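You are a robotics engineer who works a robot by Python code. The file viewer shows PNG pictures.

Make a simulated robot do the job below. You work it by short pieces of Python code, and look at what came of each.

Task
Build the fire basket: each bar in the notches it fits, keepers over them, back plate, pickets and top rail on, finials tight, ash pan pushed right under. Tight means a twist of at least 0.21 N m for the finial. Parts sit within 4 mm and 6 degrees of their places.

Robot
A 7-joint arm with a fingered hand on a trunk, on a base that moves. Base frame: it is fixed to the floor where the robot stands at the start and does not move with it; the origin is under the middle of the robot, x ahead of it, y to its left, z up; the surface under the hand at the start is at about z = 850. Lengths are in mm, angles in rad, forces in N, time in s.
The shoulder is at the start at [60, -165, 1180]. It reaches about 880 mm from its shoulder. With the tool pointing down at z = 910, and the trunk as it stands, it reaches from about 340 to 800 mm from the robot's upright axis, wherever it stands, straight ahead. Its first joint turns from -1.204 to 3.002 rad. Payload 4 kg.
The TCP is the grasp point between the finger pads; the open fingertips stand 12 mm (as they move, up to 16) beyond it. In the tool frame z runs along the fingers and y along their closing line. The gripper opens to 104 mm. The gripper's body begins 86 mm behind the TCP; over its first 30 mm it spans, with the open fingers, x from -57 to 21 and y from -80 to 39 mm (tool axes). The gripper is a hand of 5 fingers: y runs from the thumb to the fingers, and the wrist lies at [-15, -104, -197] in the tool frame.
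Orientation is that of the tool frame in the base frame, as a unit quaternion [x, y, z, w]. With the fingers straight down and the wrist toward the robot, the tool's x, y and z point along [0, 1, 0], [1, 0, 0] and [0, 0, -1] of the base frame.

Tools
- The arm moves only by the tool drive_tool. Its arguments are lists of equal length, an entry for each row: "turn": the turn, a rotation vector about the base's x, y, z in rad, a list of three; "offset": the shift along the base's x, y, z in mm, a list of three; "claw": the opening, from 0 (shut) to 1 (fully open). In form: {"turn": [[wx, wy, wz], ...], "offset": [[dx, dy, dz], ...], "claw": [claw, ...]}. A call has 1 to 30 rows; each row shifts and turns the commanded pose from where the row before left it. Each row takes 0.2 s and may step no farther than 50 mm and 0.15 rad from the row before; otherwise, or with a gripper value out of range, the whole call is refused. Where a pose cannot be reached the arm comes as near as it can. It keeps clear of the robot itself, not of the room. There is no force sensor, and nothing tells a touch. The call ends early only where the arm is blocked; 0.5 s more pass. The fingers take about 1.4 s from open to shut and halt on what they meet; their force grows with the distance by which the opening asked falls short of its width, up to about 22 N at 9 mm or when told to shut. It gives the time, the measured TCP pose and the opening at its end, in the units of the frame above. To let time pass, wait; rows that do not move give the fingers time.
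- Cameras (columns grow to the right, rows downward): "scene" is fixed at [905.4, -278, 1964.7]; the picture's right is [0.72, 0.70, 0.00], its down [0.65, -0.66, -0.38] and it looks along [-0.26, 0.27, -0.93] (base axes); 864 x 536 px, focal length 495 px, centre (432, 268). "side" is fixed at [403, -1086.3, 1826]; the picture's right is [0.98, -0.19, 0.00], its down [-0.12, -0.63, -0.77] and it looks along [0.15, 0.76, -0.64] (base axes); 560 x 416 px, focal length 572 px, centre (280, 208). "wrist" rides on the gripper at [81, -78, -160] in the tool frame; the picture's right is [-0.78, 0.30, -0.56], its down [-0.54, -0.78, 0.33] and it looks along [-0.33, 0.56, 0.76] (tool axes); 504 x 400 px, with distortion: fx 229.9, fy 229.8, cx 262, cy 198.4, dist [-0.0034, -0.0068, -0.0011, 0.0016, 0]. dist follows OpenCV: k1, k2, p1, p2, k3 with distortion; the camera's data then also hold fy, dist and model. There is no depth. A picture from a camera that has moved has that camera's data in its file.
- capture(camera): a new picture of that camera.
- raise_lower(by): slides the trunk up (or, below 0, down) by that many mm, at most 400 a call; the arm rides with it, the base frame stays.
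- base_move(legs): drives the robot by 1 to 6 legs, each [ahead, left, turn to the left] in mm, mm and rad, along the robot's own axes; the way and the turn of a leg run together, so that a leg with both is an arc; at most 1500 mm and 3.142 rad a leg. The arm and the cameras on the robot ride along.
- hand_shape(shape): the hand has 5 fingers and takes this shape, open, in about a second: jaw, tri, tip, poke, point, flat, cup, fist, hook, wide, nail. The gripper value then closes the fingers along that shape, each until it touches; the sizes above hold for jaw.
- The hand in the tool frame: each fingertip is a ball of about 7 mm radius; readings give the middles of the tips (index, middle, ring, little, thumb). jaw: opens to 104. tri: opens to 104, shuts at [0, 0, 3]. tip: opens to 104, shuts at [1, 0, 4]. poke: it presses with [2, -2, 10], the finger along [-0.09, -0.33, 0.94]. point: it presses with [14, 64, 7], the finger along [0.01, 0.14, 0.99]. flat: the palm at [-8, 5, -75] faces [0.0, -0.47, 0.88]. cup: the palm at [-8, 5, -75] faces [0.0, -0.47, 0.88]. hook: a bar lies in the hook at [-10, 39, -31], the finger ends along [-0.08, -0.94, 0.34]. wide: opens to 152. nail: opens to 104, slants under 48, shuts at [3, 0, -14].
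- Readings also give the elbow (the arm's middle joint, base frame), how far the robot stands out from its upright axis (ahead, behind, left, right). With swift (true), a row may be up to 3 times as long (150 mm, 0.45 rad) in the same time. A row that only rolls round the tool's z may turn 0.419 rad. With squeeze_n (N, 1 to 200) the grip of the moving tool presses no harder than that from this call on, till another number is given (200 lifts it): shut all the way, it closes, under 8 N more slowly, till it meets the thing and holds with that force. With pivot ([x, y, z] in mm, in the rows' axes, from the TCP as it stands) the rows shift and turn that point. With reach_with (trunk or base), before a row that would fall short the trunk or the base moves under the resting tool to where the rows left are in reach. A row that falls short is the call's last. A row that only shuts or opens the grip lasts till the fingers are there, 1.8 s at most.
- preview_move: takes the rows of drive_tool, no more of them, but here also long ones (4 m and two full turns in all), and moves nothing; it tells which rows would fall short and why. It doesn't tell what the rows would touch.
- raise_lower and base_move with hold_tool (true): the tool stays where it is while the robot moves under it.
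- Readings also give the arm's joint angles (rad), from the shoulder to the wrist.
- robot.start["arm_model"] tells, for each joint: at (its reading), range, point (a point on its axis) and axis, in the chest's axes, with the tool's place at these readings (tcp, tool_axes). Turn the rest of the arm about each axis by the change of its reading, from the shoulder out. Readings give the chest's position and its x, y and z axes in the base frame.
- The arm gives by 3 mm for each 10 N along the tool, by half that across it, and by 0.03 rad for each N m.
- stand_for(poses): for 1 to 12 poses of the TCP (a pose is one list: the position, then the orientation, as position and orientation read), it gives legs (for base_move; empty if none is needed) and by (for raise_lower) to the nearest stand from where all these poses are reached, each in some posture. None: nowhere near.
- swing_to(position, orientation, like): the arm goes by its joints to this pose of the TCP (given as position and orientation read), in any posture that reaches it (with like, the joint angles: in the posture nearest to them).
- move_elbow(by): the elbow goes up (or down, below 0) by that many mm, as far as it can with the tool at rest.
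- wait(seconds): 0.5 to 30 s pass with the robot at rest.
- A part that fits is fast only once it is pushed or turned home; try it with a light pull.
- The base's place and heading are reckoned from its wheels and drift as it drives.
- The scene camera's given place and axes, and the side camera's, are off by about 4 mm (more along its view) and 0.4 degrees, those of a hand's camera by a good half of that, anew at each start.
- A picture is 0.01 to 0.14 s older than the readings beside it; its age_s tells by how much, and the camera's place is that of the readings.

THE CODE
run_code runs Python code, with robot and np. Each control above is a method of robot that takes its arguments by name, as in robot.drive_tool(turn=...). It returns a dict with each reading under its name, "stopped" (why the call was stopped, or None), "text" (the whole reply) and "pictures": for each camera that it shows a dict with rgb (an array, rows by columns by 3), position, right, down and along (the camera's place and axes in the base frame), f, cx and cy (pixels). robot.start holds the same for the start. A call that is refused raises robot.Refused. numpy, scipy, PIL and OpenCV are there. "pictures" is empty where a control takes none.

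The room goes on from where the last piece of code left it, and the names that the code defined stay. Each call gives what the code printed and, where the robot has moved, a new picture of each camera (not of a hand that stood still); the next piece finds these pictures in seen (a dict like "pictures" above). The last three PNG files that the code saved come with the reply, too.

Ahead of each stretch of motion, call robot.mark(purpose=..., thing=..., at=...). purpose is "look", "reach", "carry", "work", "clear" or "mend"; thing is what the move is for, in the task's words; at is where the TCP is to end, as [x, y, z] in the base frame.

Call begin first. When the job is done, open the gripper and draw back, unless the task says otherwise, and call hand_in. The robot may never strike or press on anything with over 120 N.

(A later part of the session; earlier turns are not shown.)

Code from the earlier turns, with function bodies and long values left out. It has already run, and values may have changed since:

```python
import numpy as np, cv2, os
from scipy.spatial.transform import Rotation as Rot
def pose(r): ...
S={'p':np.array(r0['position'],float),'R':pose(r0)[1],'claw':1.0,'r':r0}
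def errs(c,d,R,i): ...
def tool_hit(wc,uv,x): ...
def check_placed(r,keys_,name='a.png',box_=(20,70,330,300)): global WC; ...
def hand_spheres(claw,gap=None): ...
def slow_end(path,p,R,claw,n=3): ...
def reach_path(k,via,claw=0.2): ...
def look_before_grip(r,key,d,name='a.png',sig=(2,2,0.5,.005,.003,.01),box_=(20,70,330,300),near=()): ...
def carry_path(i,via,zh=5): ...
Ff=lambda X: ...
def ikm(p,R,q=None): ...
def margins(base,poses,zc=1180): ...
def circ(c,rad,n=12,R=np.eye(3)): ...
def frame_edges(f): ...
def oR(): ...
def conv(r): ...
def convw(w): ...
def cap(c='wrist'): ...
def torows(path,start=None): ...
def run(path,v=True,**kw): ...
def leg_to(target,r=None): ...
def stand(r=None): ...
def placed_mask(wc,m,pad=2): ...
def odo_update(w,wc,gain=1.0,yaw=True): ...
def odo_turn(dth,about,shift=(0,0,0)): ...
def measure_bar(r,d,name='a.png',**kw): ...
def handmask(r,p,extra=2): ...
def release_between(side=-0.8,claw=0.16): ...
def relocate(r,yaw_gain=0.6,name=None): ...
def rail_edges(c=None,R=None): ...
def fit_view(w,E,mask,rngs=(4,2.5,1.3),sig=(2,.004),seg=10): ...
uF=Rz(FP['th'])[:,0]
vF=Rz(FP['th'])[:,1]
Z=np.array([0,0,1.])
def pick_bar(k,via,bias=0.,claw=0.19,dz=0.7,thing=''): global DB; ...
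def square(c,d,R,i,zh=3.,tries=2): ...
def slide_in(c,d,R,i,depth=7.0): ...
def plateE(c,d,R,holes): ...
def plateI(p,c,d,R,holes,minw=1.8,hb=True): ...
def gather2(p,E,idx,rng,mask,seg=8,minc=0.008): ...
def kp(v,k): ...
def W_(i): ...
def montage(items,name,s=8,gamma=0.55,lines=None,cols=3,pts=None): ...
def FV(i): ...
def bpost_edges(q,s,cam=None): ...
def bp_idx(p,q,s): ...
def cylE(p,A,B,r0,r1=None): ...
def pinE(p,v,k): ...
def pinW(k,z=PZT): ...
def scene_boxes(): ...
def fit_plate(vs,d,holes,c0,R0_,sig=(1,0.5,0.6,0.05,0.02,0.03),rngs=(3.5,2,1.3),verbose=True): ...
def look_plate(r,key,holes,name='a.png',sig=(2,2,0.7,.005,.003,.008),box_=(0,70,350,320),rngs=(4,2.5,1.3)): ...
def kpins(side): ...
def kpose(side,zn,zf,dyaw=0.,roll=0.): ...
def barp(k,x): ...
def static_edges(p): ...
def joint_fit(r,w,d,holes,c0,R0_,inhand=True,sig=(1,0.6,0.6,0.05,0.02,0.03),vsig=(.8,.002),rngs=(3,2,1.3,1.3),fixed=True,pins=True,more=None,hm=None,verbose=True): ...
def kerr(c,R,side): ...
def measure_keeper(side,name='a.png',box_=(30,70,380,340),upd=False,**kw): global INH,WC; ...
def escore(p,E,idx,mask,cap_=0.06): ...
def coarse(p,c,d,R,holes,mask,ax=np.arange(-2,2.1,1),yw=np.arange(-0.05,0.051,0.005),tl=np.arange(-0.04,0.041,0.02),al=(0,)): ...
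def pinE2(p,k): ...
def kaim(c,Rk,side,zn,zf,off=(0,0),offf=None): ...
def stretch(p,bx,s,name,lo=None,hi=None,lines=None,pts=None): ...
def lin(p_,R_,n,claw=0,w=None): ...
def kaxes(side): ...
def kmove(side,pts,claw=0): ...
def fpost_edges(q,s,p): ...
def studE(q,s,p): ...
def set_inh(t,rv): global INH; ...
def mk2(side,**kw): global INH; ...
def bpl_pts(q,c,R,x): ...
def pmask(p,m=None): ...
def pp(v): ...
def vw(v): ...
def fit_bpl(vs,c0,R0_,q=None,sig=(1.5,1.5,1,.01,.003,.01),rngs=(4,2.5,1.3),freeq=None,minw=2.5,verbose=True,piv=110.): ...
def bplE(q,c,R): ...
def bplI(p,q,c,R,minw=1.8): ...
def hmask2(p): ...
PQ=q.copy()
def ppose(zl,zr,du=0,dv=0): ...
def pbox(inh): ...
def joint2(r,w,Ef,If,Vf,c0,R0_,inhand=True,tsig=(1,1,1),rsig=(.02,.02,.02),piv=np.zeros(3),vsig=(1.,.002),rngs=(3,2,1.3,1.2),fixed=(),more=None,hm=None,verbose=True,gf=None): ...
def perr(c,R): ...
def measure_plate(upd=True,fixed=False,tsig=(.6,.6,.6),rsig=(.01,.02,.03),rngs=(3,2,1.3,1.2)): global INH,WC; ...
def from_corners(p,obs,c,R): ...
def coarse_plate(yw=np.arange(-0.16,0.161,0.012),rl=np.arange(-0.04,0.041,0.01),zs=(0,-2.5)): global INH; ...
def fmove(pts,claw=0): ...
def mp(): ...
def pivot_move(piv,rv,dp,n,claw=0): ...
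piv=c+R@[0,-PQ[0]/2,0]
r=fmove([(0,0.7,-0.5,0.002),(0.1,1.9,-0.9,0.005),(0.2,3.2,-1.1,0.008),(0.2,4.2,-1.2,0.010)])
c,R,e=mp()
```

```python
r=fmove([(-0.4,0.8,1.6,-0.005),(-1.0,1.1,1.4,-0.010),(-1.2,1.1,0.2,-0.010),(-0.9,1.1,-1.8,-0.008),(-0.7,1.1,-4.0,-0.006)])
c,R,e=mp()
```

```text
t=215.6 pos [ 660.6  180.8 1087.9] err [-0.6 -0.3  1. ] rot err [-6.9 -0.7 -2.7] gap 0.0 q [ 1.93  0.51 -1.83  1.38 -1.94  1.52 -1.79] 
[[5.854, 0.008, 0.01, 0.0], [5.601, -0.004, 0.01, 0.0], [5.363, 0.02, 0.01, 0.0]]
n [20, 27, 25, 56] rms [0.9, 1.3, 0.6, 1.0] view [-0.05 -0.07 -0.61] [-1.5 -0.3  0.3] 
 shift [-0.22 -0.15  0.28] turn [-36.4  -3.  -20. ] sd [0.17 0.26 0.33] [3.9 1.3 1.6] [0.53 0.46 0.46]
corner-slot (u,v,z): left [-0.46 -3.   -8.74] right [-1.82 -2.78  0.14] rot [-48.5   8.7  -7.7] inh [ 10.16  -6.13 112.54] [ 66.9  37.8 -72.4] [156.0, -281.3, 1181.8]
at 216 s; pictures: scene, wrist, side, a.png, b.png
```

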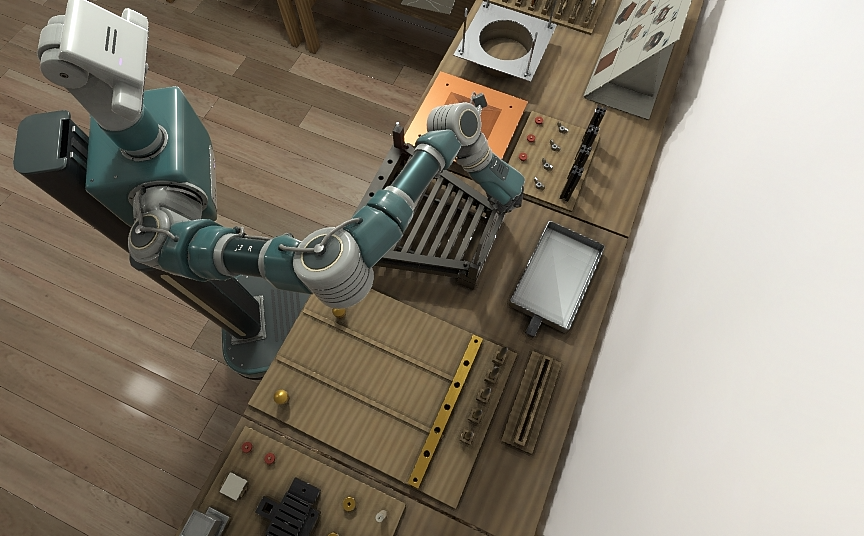

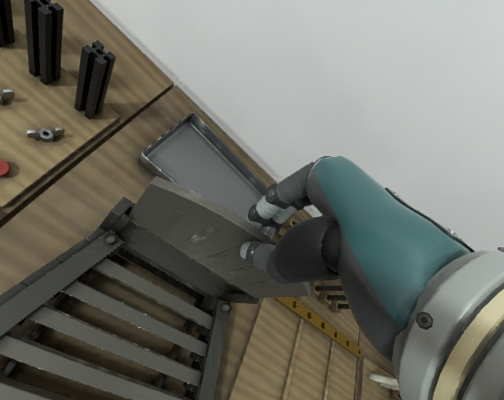

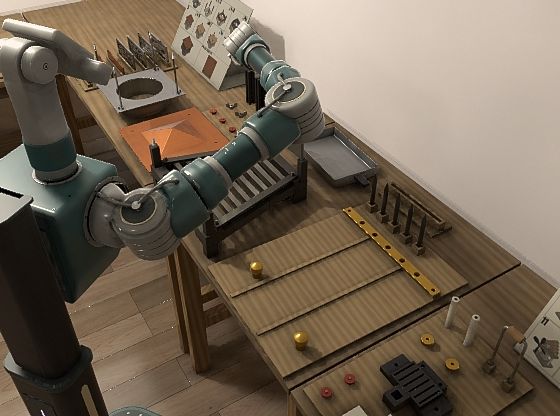

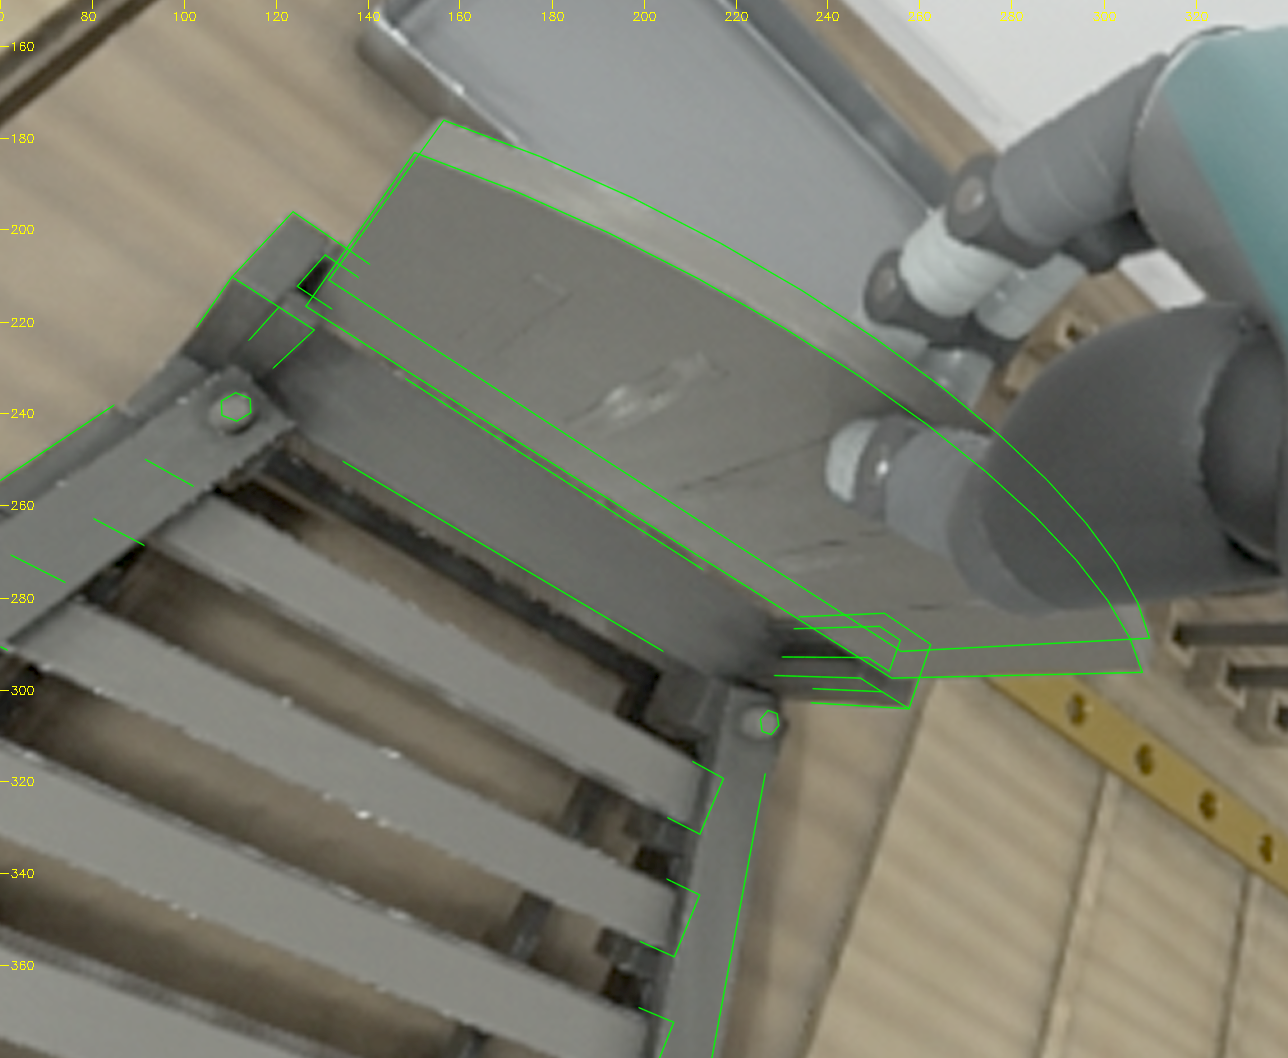

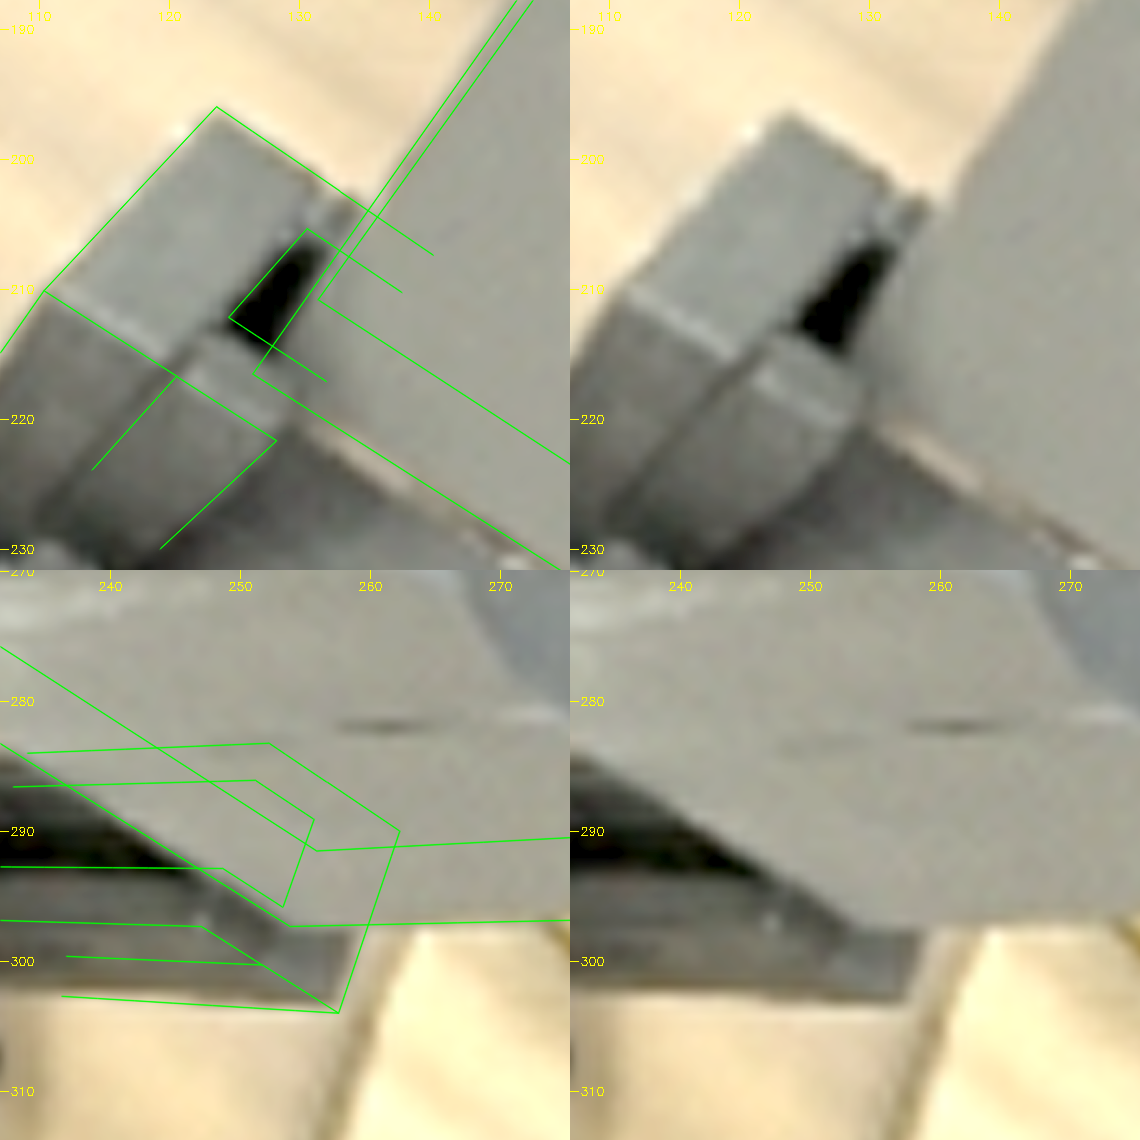

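```python
r=fmove([(0.1,1.0,1.6,0.002),(0.4,2.8,2.2,0.005),(0.6,4.4,2.2,0.006)])
c,R,e=mp()
```

```text
t=216.6 pos [ 659.5  184.8 1090.2] err [-0.7 -0.6  1.1] rot err [-2.1  3.5 -3.2] gap 0.0 q [ 1.93  0.5  -1.82  1.36 -1.93  1.52 -1.8 ] 
[[5.988, -0.028, 0.0, 0.0], [5.987, -0.028, 0.01, 0.0], [5.681, -0.016, 0.01, 0.0]]
n [20, 25, 26, 54] rms [0.8, 1.5, 0.5, 1.0] view [-0.08 -0.26  0.46] [-1.3  0.2  0.7] 
 shift [ 0.43 -1.32 -0.18] turn [4.4 9.6 6.5] sd [0.17 0.24 0.32] [3.6 1.3 1.5] [0.53 0.47 0.49]
corner-slot (u,v,z): left [-0.06  0.93 -6.35] right [-4.44  1.12  0.54] rot [-37.5  19.5 -24.3] inh [  9.37  -6.78 112.75] [ 71.5  47.8 -93.7] [156.4, -281.6, 1181.8]
at 217 s; pictures: scene, wrist, side, a.png, b.png
```

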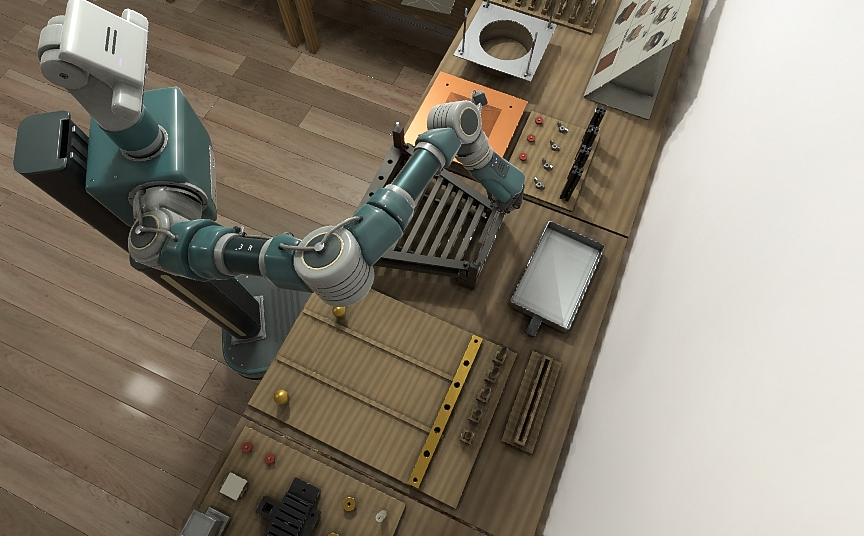

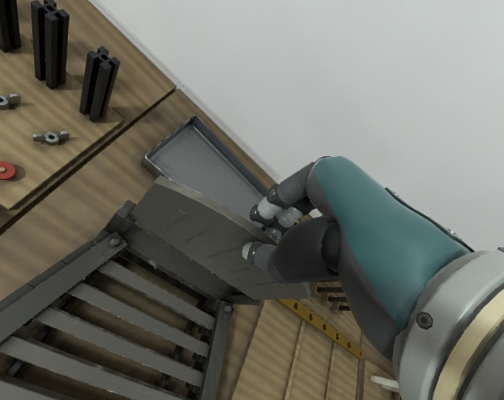

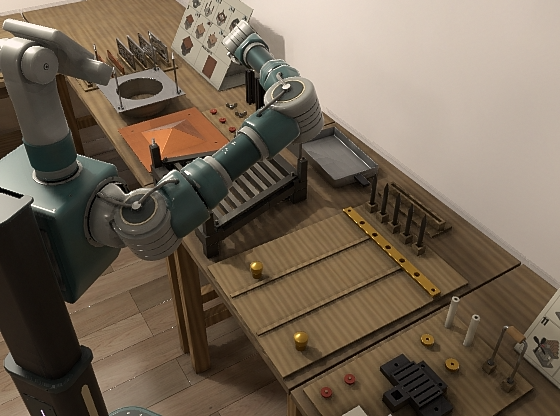

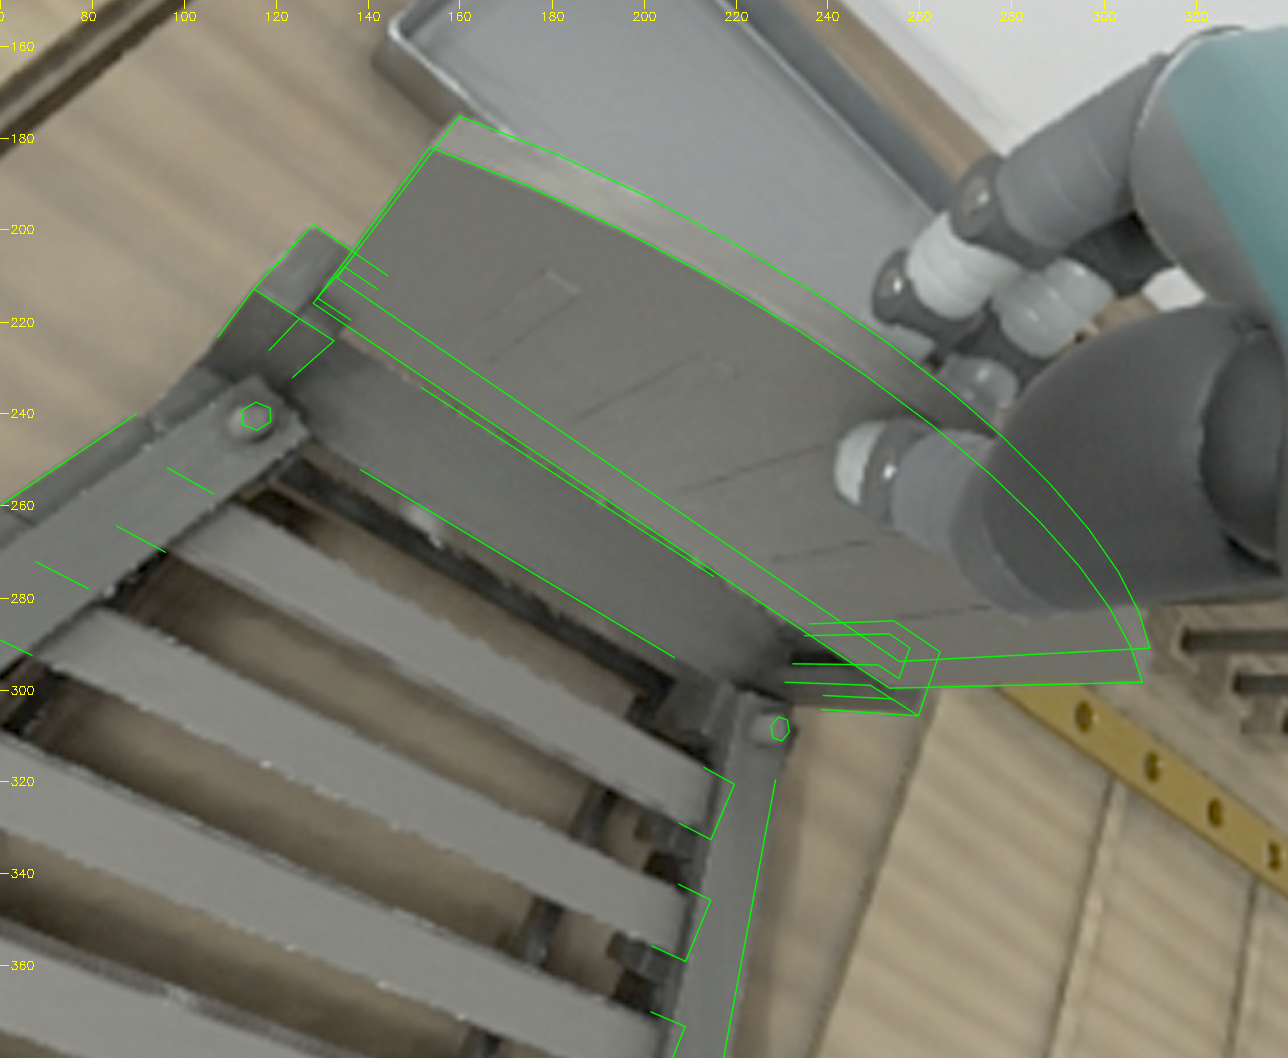

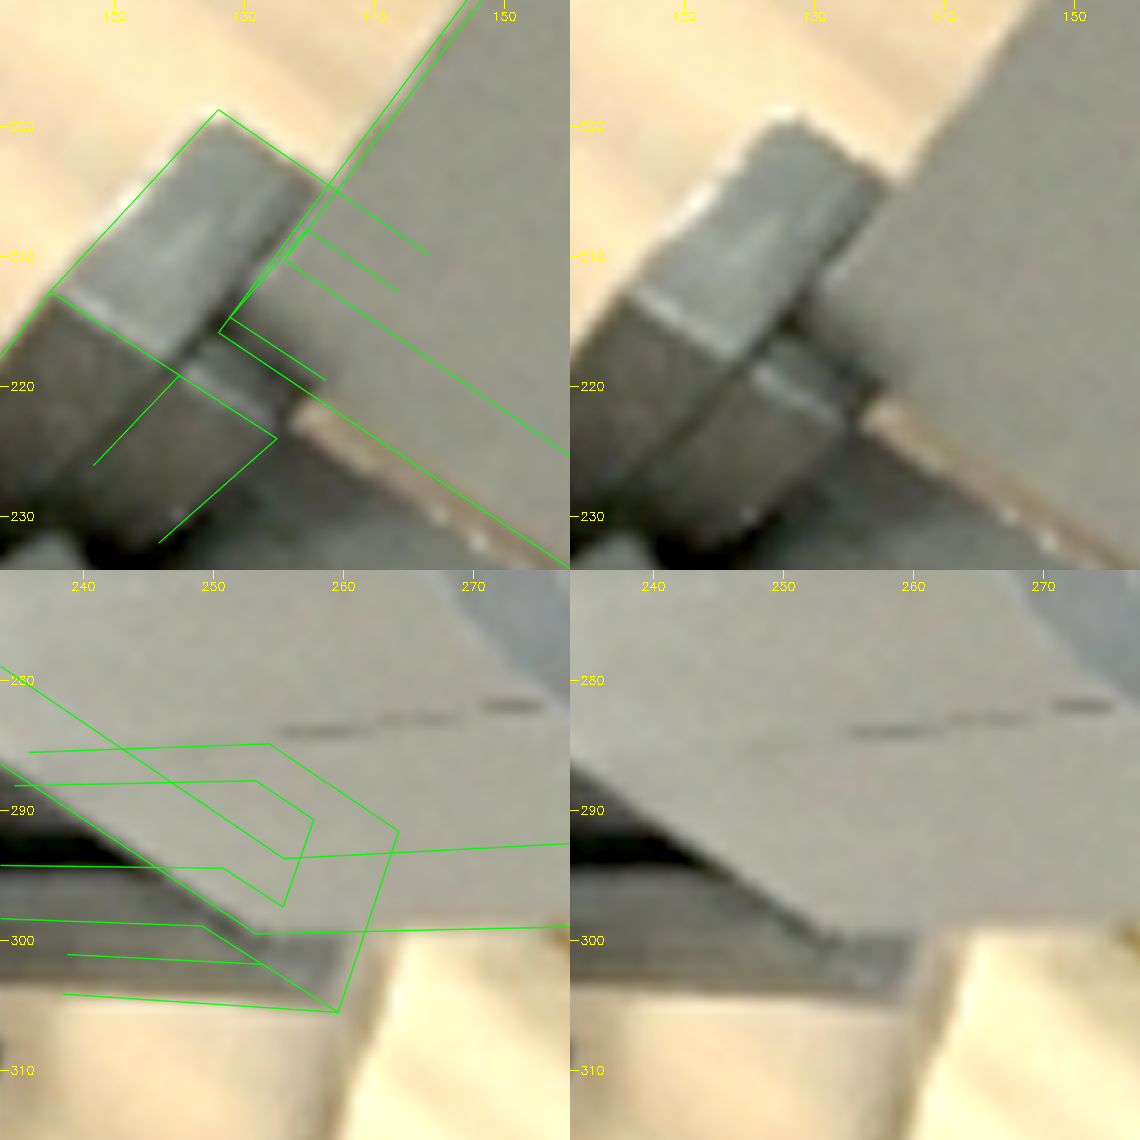

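```python
def fmove2(pts,claw=0):
    # du,dv,dz,yaw,pitch(about v),roll(about u) about the grip
    p_=S['p'].copy(); R_=S['R']
    return run([(p_+uF*q[0]+vF*q[1]+Z*q[2],Rot.from_rotvec(Z*q[3]+vF*q[4]+uF*(q[5] if len(q)>5 else 0)).as_matrix()@R_,claw) for q in pts])
r=fmove2([np.array([1.0,0.5,-1.0,0.030,-0.016])*t for t in (0.25,0.45,0.6,0.7,0.8,0.9,1.0)])
c,R,e=mp()
```

```text
t=218.5 pos [ 659.9  186.8 1088.9] err [-1.   0.6  0.8] rot err [ 5.4  1.3 -1.4] gap 0.0 q [ 1.93  0.51 -1.83  1.39 -1.95  1.5  -1.81] 
[[6.164, 0.032, 0.02, 0.0], [6.144, 0.032, 0.01, 0.0], [5.831, 0.02, 0.01, 0.0]]
n [19, 28, 23, 58] rms [1.2, 1.7, 0.5, 1.3] view [ 0.86  0.02 -0.62] [-2.5  0.3 -0.1] 
 shift [ 0.06  1.01 -0.84] turn [-22.7  -8.5 -12.3] sd [0.18 0.28 0.34] [3.9 1.3 1.6] [0.54 0.48 0.46]
corner-slot (u,v,z): left [-2.02  0.75 -9.02] right [2.82 1.1  1.25] rot [-56.3  11.9  26.1] inh [  8.19  -8.15 113.59] [ 49.8  59.3 -72.9] [156.1, -281.5, 1181.8]
at 218 s; pictures: scene, wrist, side, a.png, b.png
```

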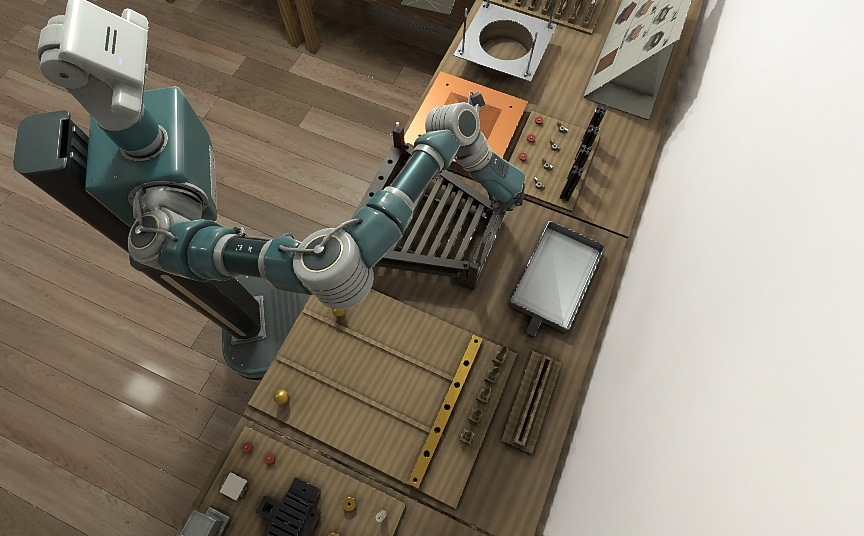

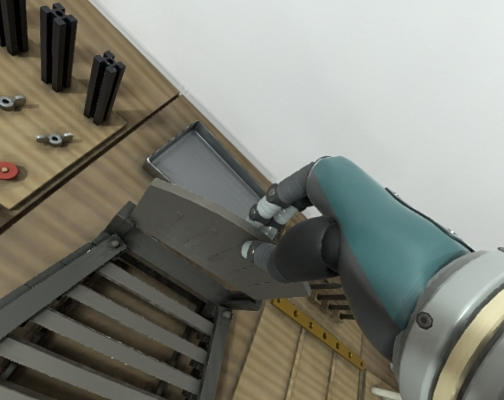

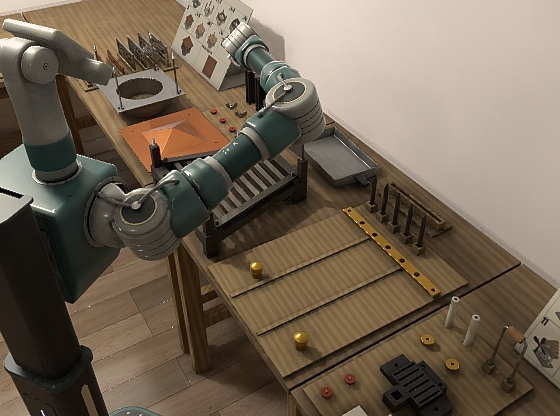

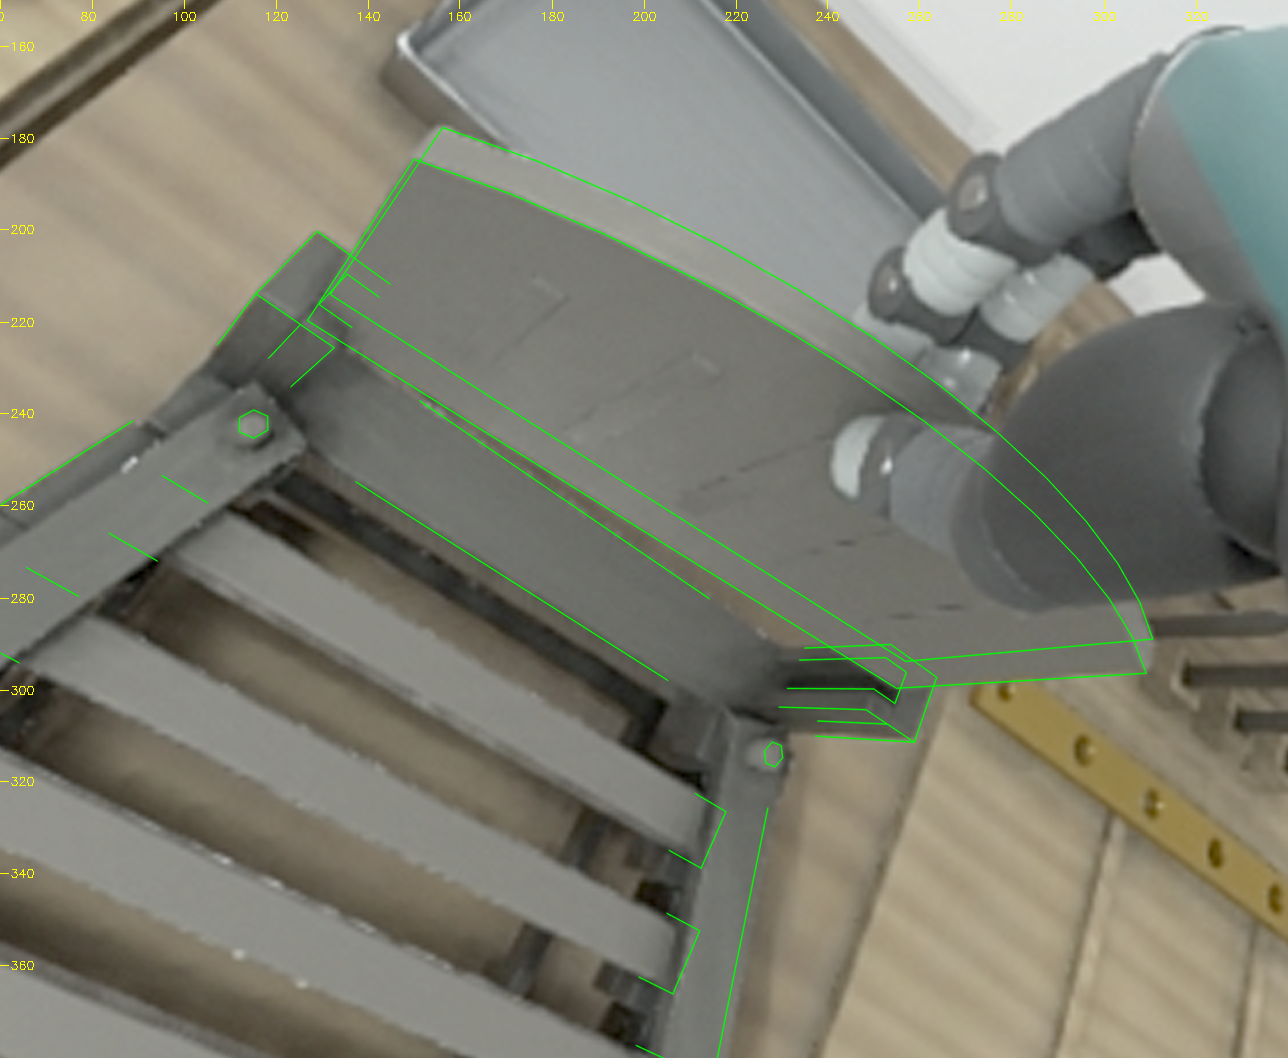

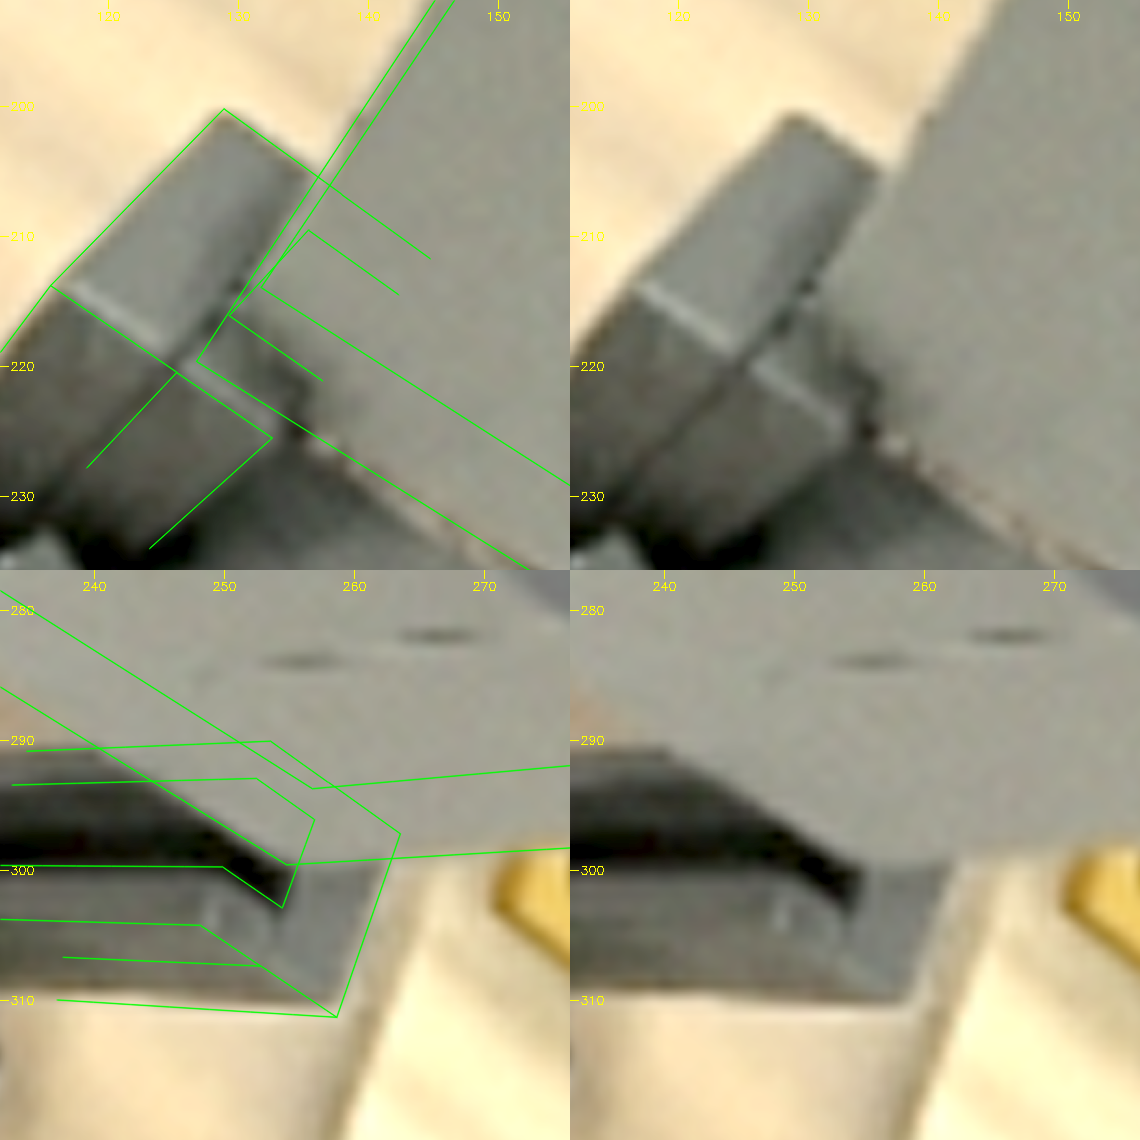

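```python
r=fmove2([np.array([-0.3,0.0,-0.3,-0.014,0.004])*t for t in (0.4,0.75,1.0)])
c,R,e=mp()
```

```text
t=219.4 pos [ 659.6  187.2 1088.7] err [-1.1  1.1  0.9] rot err [ 2.7 -2.5  2.5] gap 0.0 q [ 1.93  0.51 -1.83  1.38 -1.95  1.5  -1.8 ] 
[[6.291, 0.008, -0.01, 0.0], [6.122, 0.008, 0.0, 0.0], [5.822, 0.02, 0.0, 0.0]]
n [22, 33, 23, 55] rms [0.9, 1.7, 0.6, 0.9] view [ 0.84 -0.54 -1.04] [-2.7  0.6  0.4] 
 shift [ 0.28 -0.52 -0.78] turn [-16.2   2.5  -7.8] sd [0.18 0.25 0.35] [3.8 1.2 1.5] [0.53 0.46 0.43]
corner-slot (u,v,z): left [ -0.76  -1.15 -11.16] right [ 2.32 -0.61  2.51] rot [-74.8   4.1  16.7] inh [  5.95  -7.24 114.52] [ 33.3  52.3 -72.5] [155.9, -281.3, 1181.8]
at 219 s; pictures: scene, wrist, side, a.png, b.png
```

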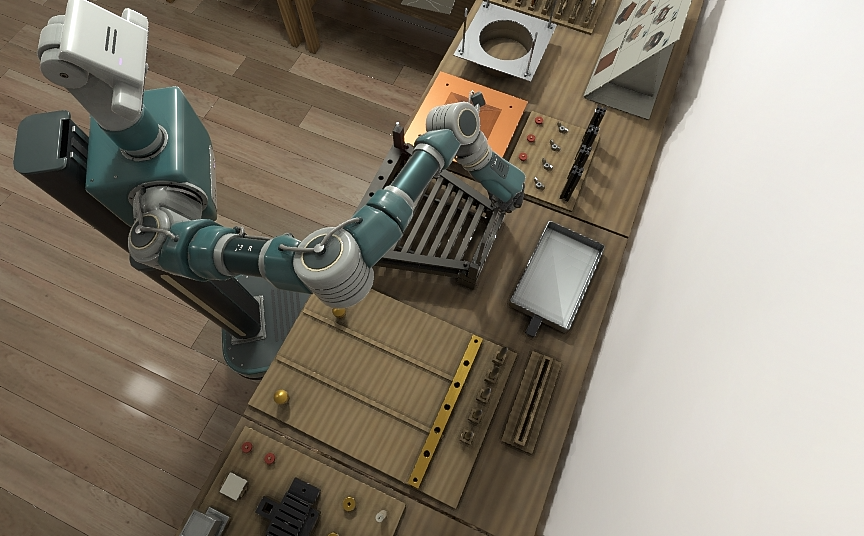

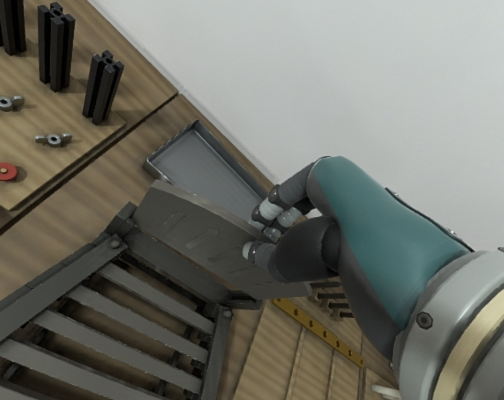

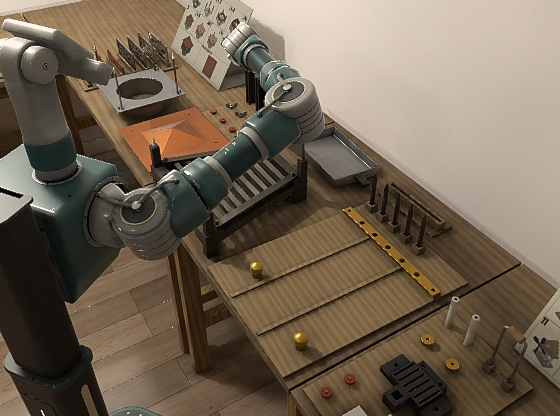

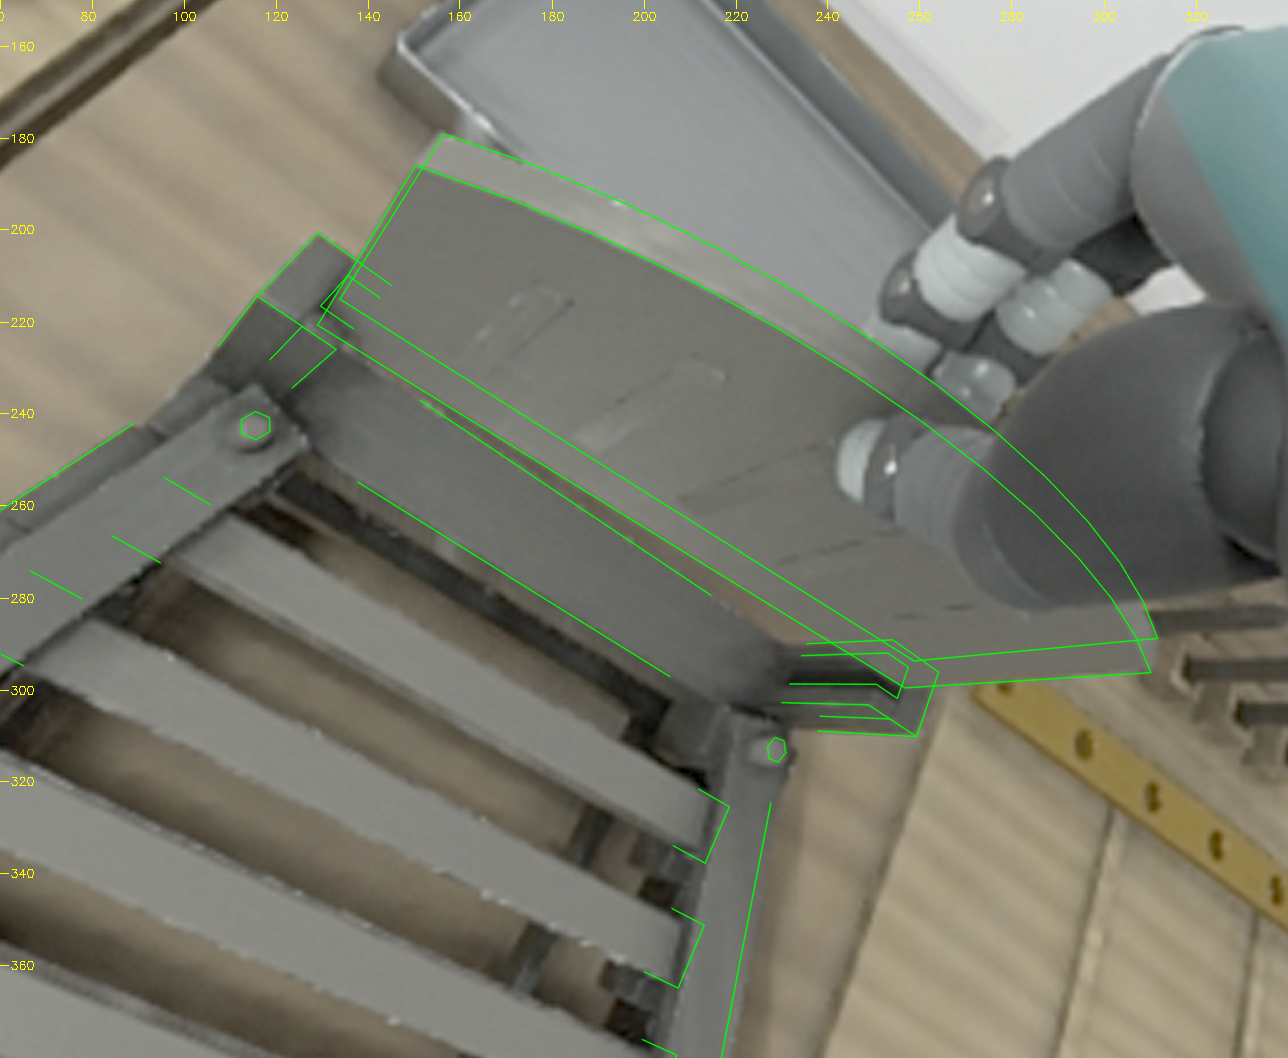

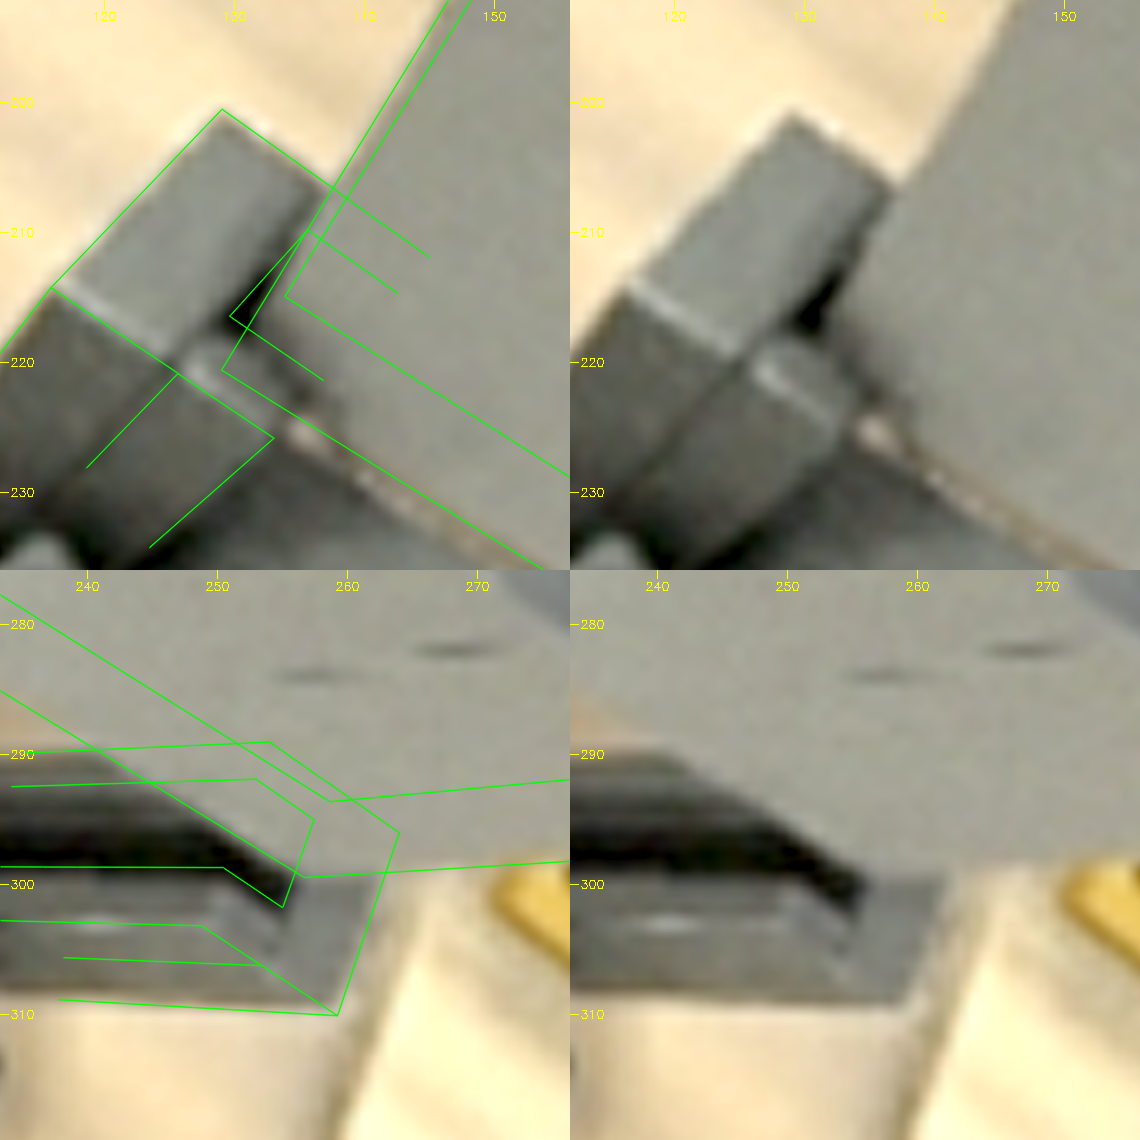

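```python
A=np.array([-0.5,-1.0,-0.3,-0.003,0,0.065]); B=np.array([-4.5,-1.0,-0.6,-0.03,0,0.065])
r=fmove2([A*t for t in (0.3,0.65,0.9,1.0)]+[A+(B-A)*t for t in (0.2,0.4,0.6,0.8,1.0)])
c,R,e=mp()
```

```text
t=221.2 pos [ 657.2  184.3 1088.9] err [0.4 0.7 1.7] rot err [-2.5 -4.1  2.6] gap 0.0 q [ 1.92  0.54 -1.81  1.43 -1.96  1.49 -1.73] 
[[4.427, 0.08, -0.02, 0.0], [4.362, 0.08, -0.01, 0.0], [4.236, 0.068, -0.02, 0.0]]
n [21, 29, 22, 52] rms [0.9, 1.3, 0.6, 1.4] view [ 0.14  0.2  -0.73] [-1.8  0.   0.1] 
 shift [-1.01 -2.18  0.37] turn [-23.6 -13.3 -30.8] sd [0.18 0.42 0.35] [5.6 1.4 2. ] [0.54 0.47 0.41]
corner-slot (u,v,z): left [-3.2  -0.77 -8.09] right [ 3.46 -0.52 -1.27] rot [-36.8 -28.2  37. ] inh [  1.22  -4.71 114.38] [ 10.6  18.1 -23.5] [155.8, -281.4, 1181.8]
at 221 s; pictures: scene, wrist, side, a.png, b.png
```

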